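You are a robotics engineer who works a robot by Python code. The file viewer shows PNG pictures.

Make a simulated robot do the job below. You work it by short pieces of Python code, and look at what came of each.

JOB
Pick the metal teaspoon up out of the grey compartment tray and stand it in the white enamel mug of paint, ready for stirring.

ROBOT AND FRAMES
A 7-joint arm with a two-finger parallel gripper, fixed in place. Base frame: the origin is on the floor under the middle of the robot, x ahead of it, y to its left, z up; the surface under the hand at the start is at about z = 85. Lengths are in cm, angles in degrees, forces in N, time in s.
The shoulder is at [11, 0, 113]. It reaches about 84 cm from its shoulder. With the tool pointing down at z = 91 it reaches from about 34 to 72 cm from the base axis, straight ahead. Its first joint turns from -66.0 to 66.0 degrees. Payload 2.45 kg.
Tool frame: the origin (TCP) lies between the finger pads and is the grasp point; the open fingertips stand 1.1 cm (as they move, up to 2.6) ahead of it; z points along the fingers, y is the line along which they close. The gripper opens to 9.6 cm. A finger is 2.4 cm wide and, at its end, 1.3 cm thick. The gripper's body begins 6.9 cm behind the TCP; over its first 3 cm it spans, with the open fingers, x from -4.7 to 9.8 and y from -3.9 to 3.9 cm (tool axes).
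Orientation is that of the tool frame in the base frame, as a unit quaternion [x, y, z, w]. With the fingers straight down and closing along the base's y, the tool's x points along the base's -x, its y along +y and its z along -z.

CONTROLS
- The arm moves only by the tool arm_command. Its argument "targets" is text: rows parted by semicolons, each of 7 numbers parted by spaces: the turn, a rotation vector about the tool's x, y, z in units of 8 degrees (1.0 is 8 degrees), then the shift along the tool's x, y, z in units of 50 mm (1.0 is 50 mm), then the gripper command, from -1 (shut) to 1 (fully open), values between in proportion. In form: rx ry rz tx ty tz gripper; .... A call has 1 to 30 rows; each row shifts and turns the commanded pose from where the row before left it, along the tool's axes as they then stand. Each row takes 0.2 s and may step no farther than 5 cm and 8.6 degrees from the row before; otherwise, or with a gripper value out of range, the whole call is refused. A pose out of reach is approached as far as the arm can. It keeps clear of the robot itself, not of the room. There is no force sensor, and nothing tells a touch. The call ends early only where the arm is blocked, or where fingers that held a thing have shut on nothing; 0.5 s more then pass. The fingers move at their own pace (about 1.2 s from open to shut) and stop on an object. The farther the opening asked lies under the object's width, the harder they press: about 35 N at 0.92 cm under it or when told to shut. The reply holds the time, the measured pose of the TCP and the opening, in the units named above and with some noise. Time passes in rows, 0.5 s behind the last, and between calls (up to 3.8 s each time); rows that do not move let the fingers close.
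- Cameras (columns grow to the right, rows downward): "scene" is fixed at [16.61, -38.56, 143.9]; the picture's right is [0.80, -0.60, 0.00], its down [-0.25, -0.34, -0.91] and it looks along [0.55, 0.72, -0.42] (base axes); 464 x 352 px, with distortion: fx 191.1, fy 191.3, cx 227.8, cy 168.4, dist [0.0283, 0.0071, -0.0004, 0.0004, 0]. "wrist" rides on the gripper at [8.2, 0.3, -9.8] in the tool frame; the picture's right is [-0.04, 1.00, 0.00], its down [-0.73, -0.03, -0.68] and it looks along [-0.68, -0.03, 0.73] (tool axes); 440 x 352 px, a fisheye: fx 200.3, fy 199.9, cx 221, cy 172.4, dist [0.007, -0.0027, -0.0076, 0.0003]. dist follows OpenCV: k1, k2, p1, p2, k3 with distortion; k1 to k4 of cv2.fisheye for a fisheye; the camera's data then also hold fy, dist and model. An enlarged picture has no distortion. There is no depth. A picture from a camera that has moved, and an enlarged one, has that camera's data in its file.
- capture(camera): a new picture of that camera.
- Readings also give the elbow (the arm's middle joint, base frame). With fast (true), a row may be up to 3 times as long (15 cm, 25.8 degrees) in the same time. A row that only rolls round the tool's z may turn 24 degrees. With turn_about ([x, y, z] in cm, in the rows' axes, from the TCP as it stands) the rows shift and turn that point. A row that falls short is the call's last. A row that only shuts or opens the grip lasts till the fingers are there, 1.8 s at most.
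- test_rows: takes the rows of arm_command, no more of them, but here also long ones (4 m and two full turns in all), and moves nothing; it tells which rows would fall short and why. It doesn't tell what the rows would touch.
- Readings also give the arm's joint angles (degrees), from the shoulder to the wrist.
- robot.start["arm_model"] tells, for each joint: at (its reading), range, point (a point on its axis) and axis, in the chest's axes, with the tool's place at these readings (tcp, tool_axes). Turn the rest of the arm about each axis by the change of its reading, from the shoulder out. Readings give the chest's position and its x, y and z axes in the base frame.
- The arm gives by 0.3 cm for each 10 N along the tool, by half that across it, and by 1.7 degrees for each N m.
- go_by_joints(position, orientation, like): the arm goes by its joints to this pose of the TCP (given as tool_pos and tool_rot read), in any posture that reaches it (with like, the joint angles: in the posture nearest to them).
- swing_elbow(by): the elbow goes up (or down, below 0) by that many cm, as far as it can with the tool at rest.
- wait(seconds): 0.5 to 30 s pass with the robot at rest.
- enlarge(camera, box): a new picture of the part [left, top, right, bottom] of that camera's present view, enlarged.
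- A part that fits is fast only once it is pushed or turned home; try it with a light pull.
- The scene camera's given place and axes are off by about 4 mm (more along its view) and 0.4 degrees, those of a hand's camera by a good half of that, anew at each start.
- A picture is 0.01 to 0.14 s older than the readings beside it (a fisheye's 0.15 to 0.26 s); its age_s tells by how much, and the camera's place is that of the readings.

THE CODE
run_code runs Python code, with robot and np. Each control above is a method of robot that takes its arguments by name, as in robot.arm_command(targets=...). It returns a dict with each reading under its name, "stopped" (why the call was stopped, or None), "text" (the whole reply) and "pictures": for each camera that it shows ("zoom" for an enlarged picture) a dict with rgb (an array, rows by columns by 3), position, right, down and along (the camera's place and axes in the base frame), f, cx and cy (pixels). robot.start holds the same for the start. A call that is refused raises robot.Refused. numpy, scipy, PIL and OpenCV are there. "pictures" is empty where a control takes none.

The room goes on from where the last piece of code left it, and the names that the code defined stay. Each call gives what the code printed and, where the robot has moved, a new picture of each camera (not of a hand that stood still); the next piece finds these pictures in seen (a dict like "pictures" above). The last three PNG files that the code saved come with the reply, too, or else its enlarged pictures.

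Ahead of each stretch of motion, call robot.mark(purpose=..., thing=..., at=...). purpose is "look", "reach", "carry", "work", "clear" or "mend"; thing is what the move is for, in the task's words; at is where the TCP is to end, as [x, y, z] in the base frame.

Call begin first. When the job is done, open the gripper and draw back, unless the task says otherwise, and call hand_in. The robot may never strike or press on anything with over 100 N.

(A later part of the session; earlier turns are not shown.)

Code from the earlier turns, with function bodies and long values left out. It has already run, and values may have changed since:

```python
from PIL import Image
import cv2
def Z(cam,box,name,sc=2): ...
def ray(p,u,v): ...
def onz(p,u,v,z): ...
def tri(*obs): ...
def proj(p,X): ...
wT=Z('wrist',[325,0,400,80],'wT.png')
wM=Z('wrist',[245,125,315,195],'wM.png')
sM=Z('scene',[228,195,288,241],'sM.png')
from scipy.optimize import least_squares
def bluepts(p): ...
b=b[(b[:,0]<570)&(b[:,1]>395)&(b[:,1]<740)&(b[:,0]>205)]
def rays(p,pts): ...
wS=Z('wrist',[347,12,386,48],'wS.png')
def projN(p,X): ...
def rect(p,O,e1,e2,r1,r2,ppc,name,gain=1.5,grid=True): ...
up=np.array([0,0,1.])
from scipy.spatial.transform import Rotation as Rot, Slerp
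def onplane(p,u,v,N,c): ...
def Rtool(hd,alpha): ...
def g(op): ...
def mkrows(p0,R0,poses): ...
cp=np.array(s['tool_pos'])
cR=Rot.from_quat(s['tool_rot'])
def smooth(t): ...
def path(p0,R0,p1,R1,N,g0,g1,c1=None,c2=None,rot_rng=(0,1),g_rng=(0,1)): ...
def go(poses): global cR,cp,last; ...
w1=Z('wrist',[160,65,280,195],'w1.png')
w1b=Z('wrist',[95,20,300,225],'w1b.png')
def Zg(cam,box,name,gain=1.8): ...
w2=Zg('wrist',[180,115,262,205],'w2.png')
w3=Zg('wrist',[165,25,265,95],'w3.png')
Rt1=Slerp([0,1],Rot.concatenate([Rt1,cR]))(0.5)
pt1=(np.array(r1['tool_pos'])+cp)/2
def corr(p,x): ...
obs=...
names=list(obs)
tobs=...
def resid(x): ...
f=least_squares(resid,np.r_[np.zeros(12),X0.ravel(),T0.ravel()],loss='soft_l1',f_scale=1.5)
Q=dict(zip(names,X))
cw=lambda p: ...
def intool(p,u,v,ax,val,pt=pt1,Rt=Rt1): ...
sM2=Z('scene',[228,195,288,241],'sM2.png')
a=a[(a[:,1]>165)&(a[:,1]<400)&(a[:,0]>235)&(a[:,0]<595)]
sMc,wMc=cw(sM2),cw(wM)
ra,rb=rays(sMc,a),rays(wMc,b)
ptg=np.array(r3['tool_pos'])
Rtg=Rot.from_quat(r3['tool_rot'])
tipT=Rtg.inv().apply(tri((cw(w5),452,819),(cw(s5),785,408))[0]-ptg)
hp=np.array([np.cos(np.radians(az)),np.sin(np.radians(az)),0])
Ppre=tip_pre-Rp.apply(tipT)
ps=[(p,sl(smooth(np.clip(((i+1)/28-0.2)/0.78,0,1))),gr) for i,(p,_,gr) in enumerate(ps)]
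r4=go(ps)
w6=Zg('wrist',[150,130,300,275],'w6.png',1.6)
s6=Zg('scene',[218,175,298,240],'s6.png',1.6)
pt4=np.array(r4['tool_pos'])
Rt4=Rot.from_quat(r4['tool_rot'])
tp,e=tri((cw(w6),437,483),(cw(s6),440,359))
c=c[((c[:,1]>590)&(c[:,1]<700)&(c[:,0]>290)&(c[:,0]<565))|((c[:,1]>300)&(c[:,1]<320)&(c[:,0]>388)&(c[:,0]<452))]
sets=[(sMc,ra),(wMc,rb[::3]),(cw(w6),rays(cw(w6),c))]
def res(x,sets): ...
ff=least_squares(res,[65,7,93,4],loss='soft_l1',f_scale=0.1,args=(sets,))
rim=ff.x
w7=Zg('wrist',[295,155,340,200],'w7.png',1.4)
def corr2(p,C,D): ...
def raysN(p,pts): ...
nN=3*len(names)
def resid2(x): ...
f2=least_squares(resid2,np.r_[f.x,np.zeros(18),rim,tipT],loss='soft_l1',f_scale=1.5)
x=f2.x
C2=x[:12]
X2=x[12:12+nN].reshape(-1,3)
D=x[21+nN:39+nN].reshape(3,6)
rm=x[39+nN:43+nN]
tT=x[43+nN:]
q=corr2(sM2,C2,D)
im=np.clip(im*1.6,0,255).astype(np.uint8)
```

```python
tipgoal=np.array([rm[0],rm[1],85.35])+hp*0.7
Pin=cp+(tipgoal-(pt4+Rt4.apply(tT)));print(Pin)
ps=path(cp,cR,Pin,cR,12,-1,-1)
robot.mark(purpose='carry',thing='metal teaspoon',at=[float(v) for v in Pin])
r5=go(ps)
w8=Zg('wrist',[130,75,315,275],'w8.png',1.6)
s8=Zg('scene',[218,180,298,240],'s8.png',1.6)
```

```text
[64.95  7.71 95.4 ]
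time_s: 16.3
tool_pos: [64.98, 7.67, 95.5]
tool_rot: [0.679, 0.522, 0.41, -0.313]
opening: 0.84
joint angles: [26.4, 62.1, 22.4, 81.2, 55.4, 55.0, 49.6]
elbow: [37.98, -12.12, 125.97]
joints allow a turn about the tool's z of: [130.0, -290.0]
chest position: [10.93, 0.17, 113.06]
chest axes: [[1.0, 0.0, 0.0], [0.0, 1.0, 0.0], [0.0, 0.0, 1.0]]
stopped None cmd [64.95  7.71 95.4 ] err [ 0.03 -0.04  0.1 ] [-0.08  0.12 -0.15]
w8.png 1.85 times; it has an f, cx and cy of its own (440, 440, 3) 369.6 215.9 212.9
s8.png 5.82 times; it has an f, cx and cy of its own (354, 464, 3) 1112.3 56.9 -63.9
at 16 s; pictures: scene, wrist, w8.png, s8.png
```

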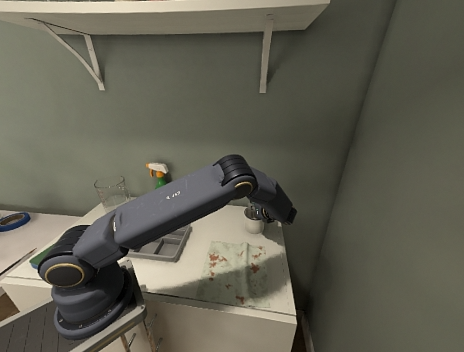

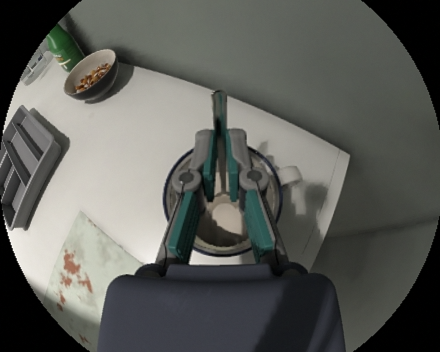

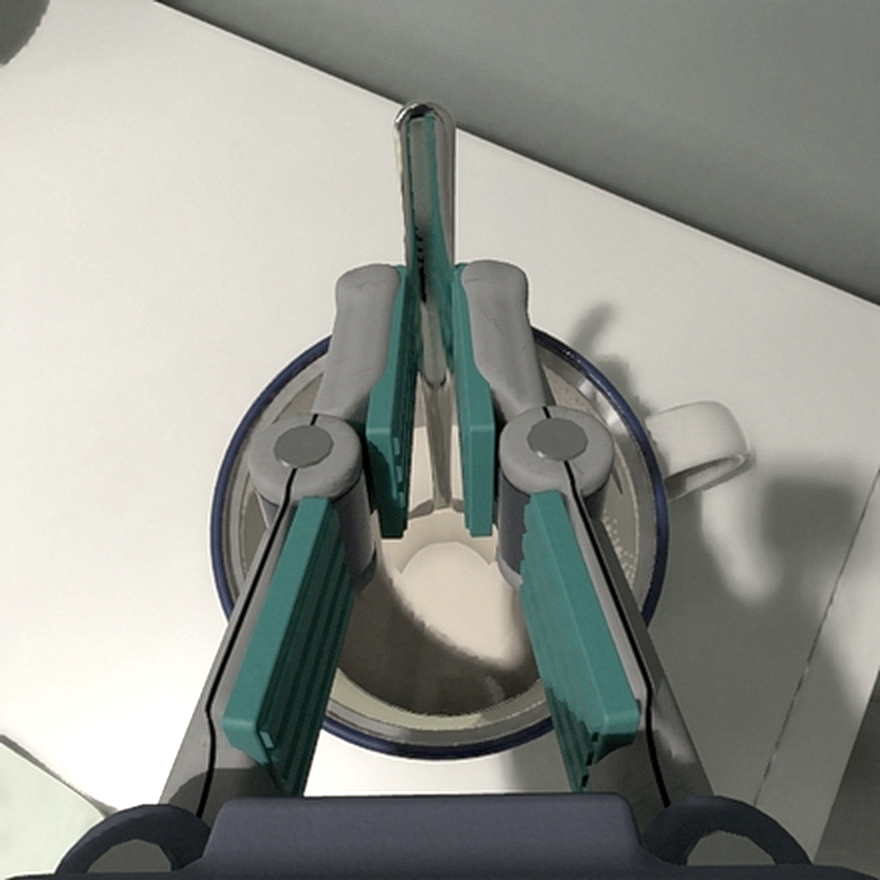

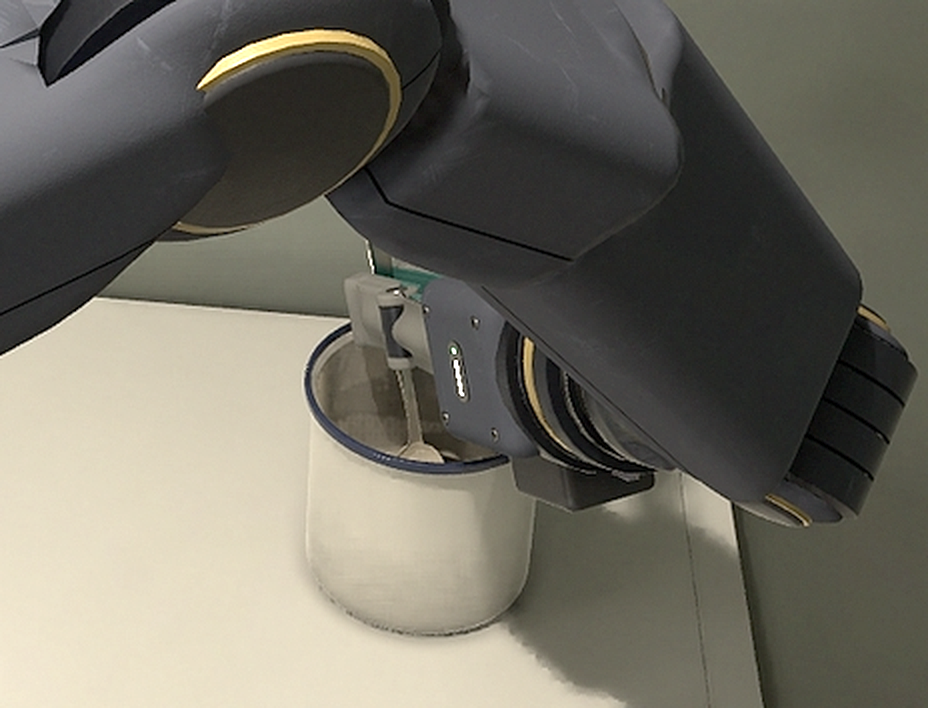

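```python
Pout=cp-cR.apply([0,0,9])+up*8
robot.mark(purpose='clear',thing='metal teaspoon',at=[float(v) for v in Pout])
r6=go([(cp,cR,g(1.9))])
w9=Zg('wrist',[130,65,315,275],'w9.png',1.6)
s9=Zg('scene',[218,180,298,240],'s9.png',1.6)
```

```text
time_s: 17.3
tool_pos: [64.98, 7.67, 95.52]
tool_rot: [0.679, 0.523, 0.409, -0.312]
opening: 1.91
joint angles: [26.5, 62.0, 22.4, 81.3, 55.4, 55.0, 49.5]
elbow: [38.02, -12.2, 125.88]
joints allow a turn about the tool's z of: [130.0, -290.0]
chest position: [10.93, 0.17, 113.06]
chest axes: [[1.0, 0.0, 0.0], [0.0, 1.0, 0.0], [0.0, 0.0, 1.0]]
stopped None cmd [64.95  7.71 95.4 ] err [ 0.03 -0.04  0.12] [-0.05 -0.06 -0.24]
w9.png 1.74 times; it has an f, cx and cy of its own (440, 440, 3) 348.2 216.1 226.1
s9.png 5.82 times; it has an f, cx and cy of its own (354, 464, 3) 1112.3 56.9 -63.9
at 17 s; pictures: scene, wrist, w9.png, s9.png
```

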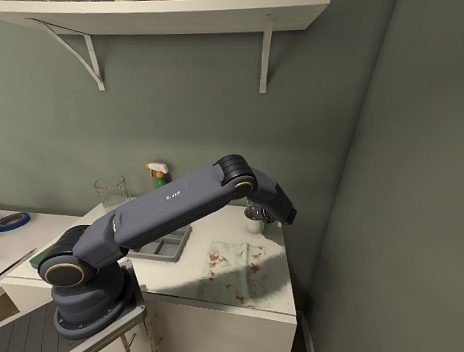

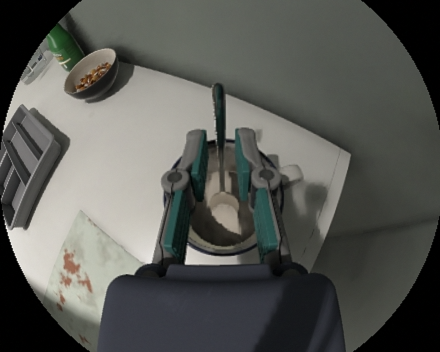

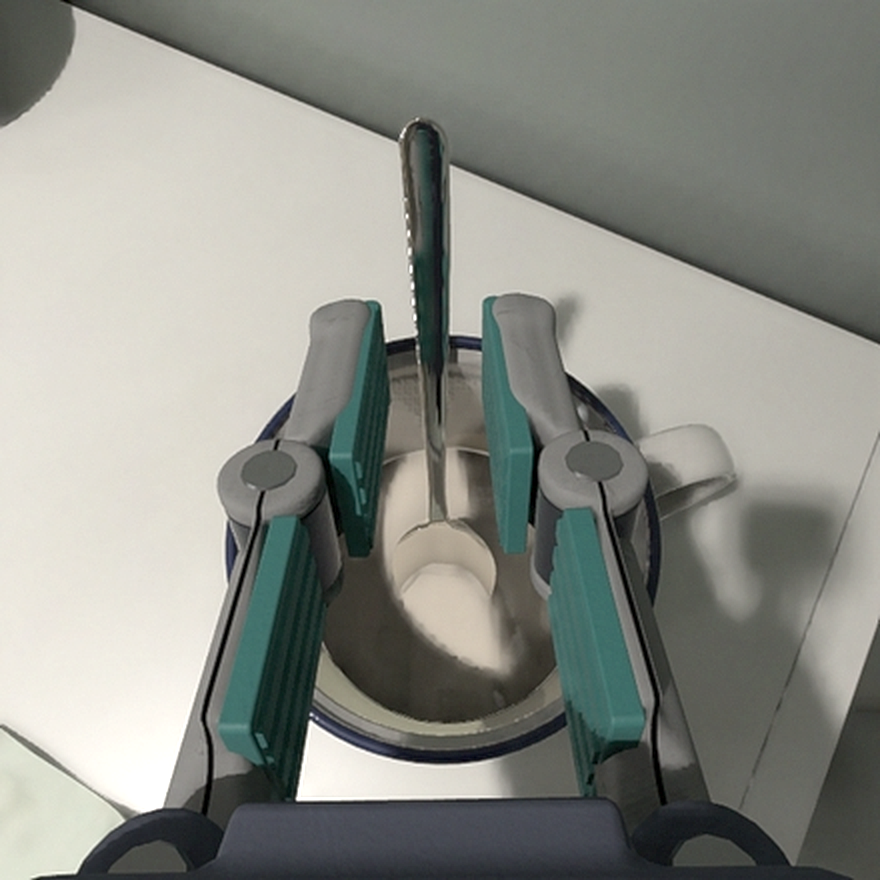

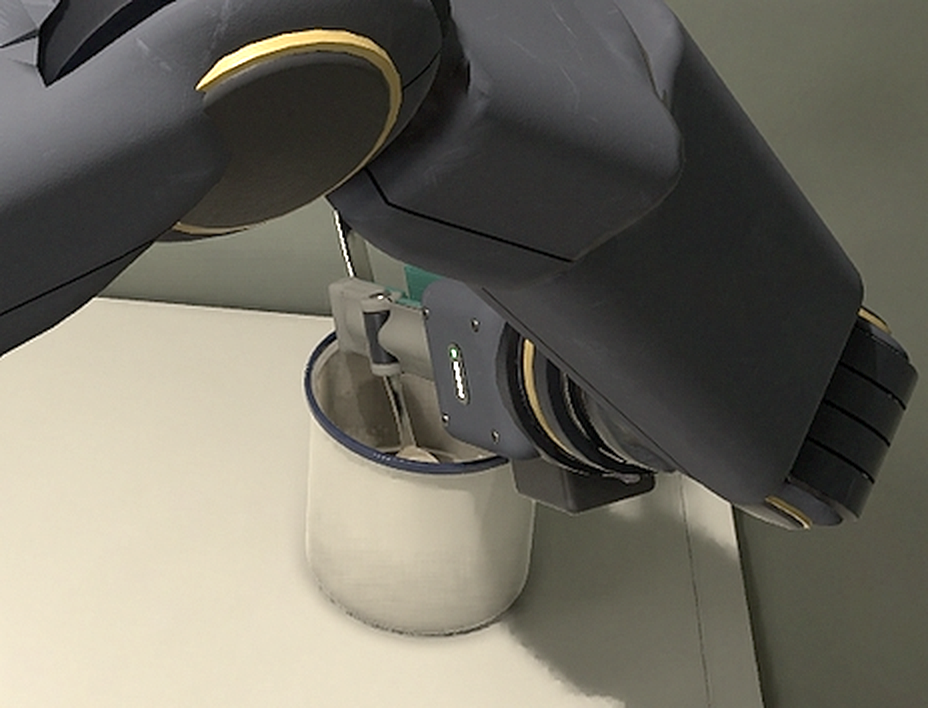

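```python
ps=path(cp,cR,Pout,cR,10,g(1.9),1,g_rng=(0.25,1))
t=robot.test_rows(targets=mkrows(cp,cR,ps))['text'];print(t)
if t.startswith('every'):
    r7=go(ps)
    w10=Zg('wrist',[150,90,300,240],'w10.png',1.5)
    s10=Zg('scene',[218,180,298,240],'s10.png',1.5)
    s11=Zg('scene',[60,130,330,330],'s11.png',1.2)
```

```text
every row is in reach
time_s: 19.7
tool_pos: [63.12, 0.13, 107.67]
tool_rot: [0.682, 0.521, 0.408, -0.312]
opening: 9.56
joint angles: [33.6, 47.4, 20.0, 81.0, 51.3, 69.7, 60.0]
elbow: [32.57, -13.63, 132.77]
joints allow a turn about the tool's z of: [120.0, -300.0]
chest position: [10.93, 0.17, 113.06]
chest axes: [[1.0, 0.0, 0.0], [0.0, 1.0, 0.0], [0.0, 0.0, 1.0]]
stopped None cmd [ 62.9    0.03 107.62] err [0.22 0.1  0.05] [-0.19 -0.2   0.13]
w10.png 2.63 times; it has an f, cx and cy of its own (440, 440, 3) 526.6 206.8 243.8
s10.png 5.82 times; it has an f, cx and cy of its own (354, 464, 3) 1112.3 56.9 -63.9
s11.png 1.75 times; it has an f, cx and cy of its own (354, 464, 3) 334.7 286.8 72.4
at 20 s; pictures: scene, wrist, w10.png, s10.png, s11.png
```

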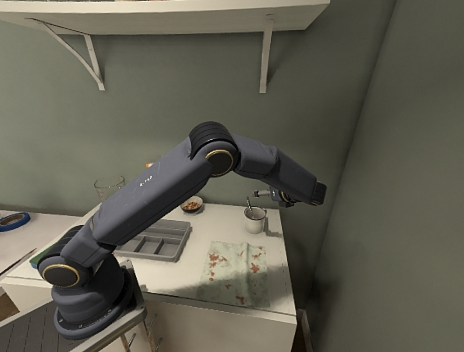

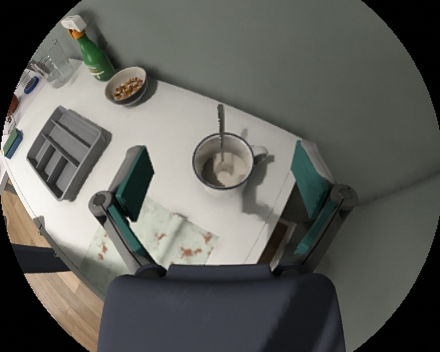

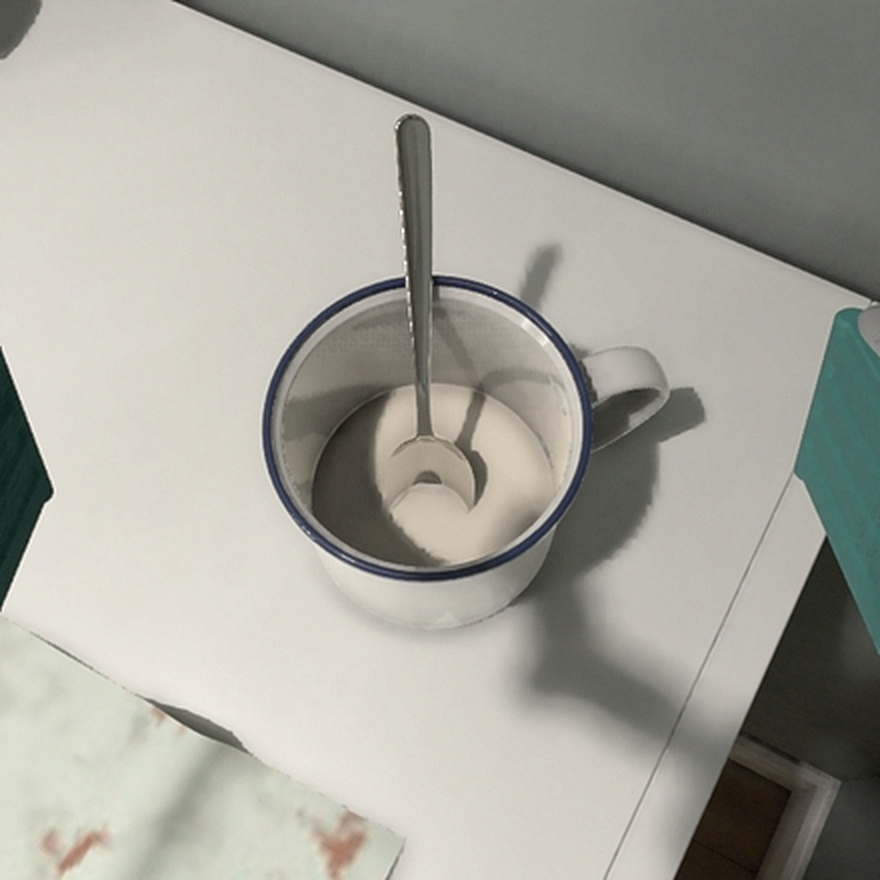

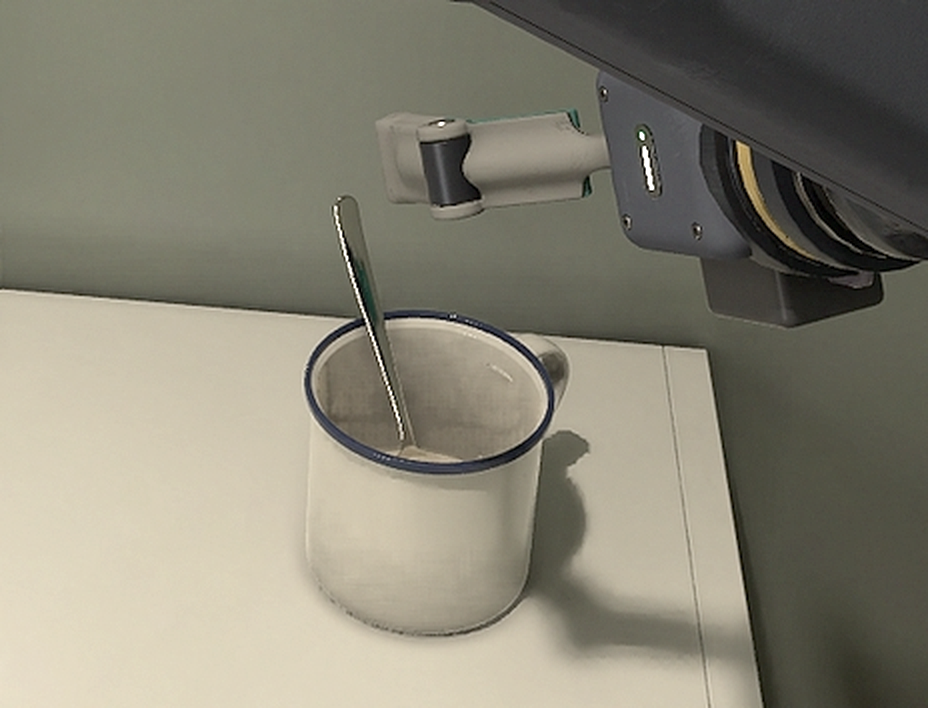

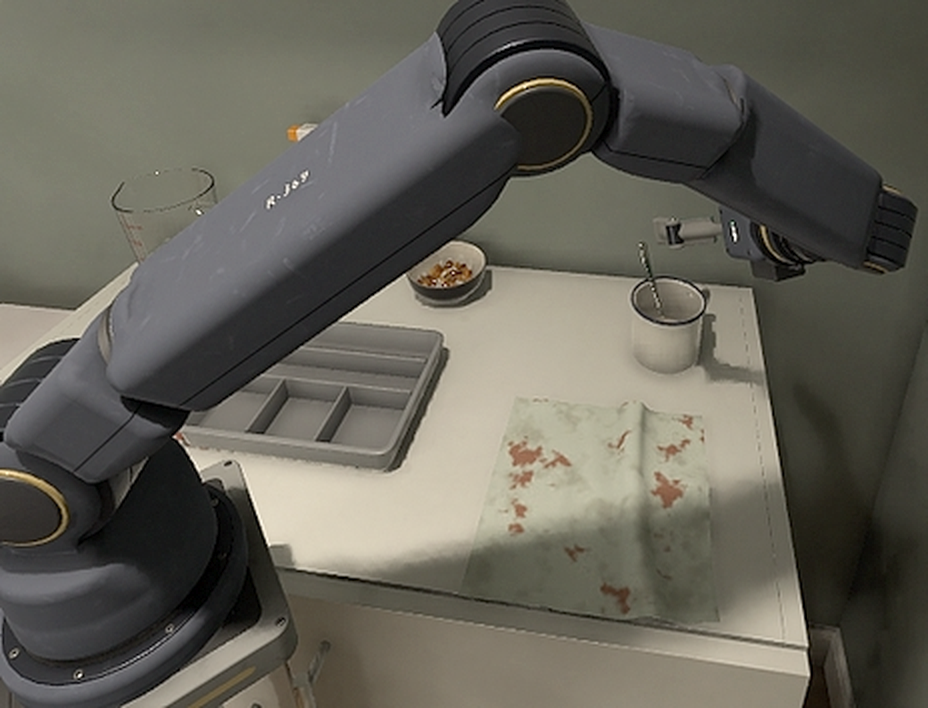

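```python
robot.wait(seconds=2)
w11=Zg('wrist',[150,90,300,240],'w11.png',1.5)
s12=Zg('scene',[218,180,298,240],'s12.png',1.5)
w10['cam']='w';s10['cam']='s';w9['cam']='w'
e1,er=tri((corr(w10,C2),412,115),(corr(s10,C2),345,196));print(e1,er,proj(corr(w9,C2),e1),'lean',np.degrees(np.arccos((e1[2]-85.25)/14.0)))
```

```text
w11.png 2.63 times; it has an f, cx and cy of its own (440, 440, 3) 526.6 206.8 243.8
s12.png 5.82 times; it has an f, cx and cy of its own (354, 464, 3) 1112.3 56.9 -63.9
[66.33 13.09 96.88] [0.0875666137668552, 0.08756661376684886] [428.95 122.83] lean 33.82715015024537
at 22 s; pictures: scene, wrist, w11.png, s12.png
```

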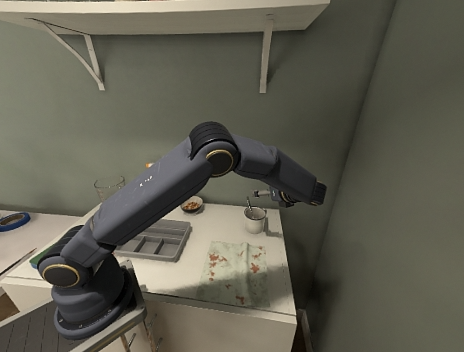

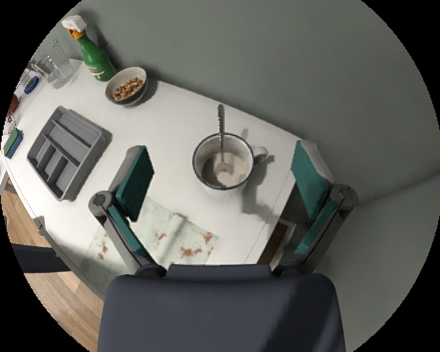

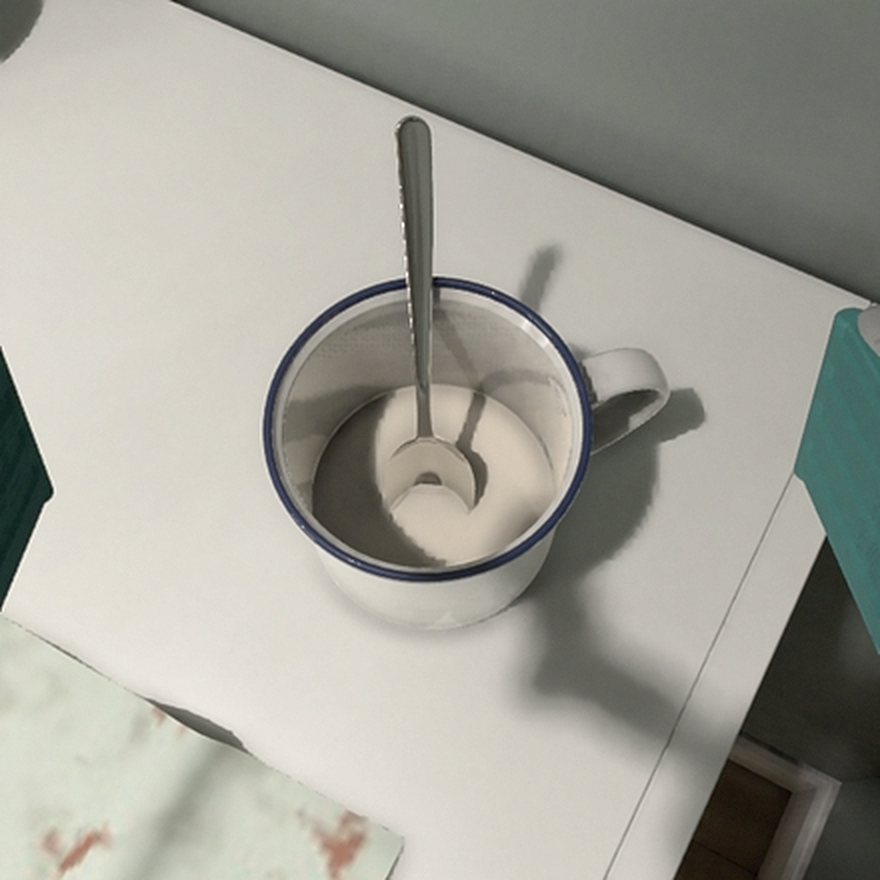

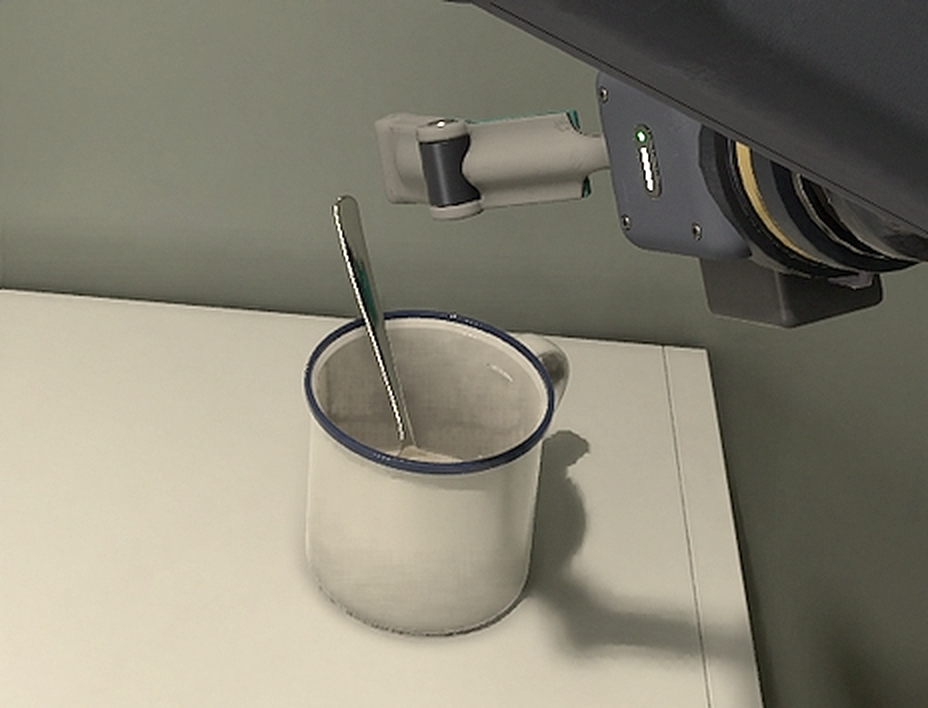

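Request:
hand_in()

```text
Handed in.
```

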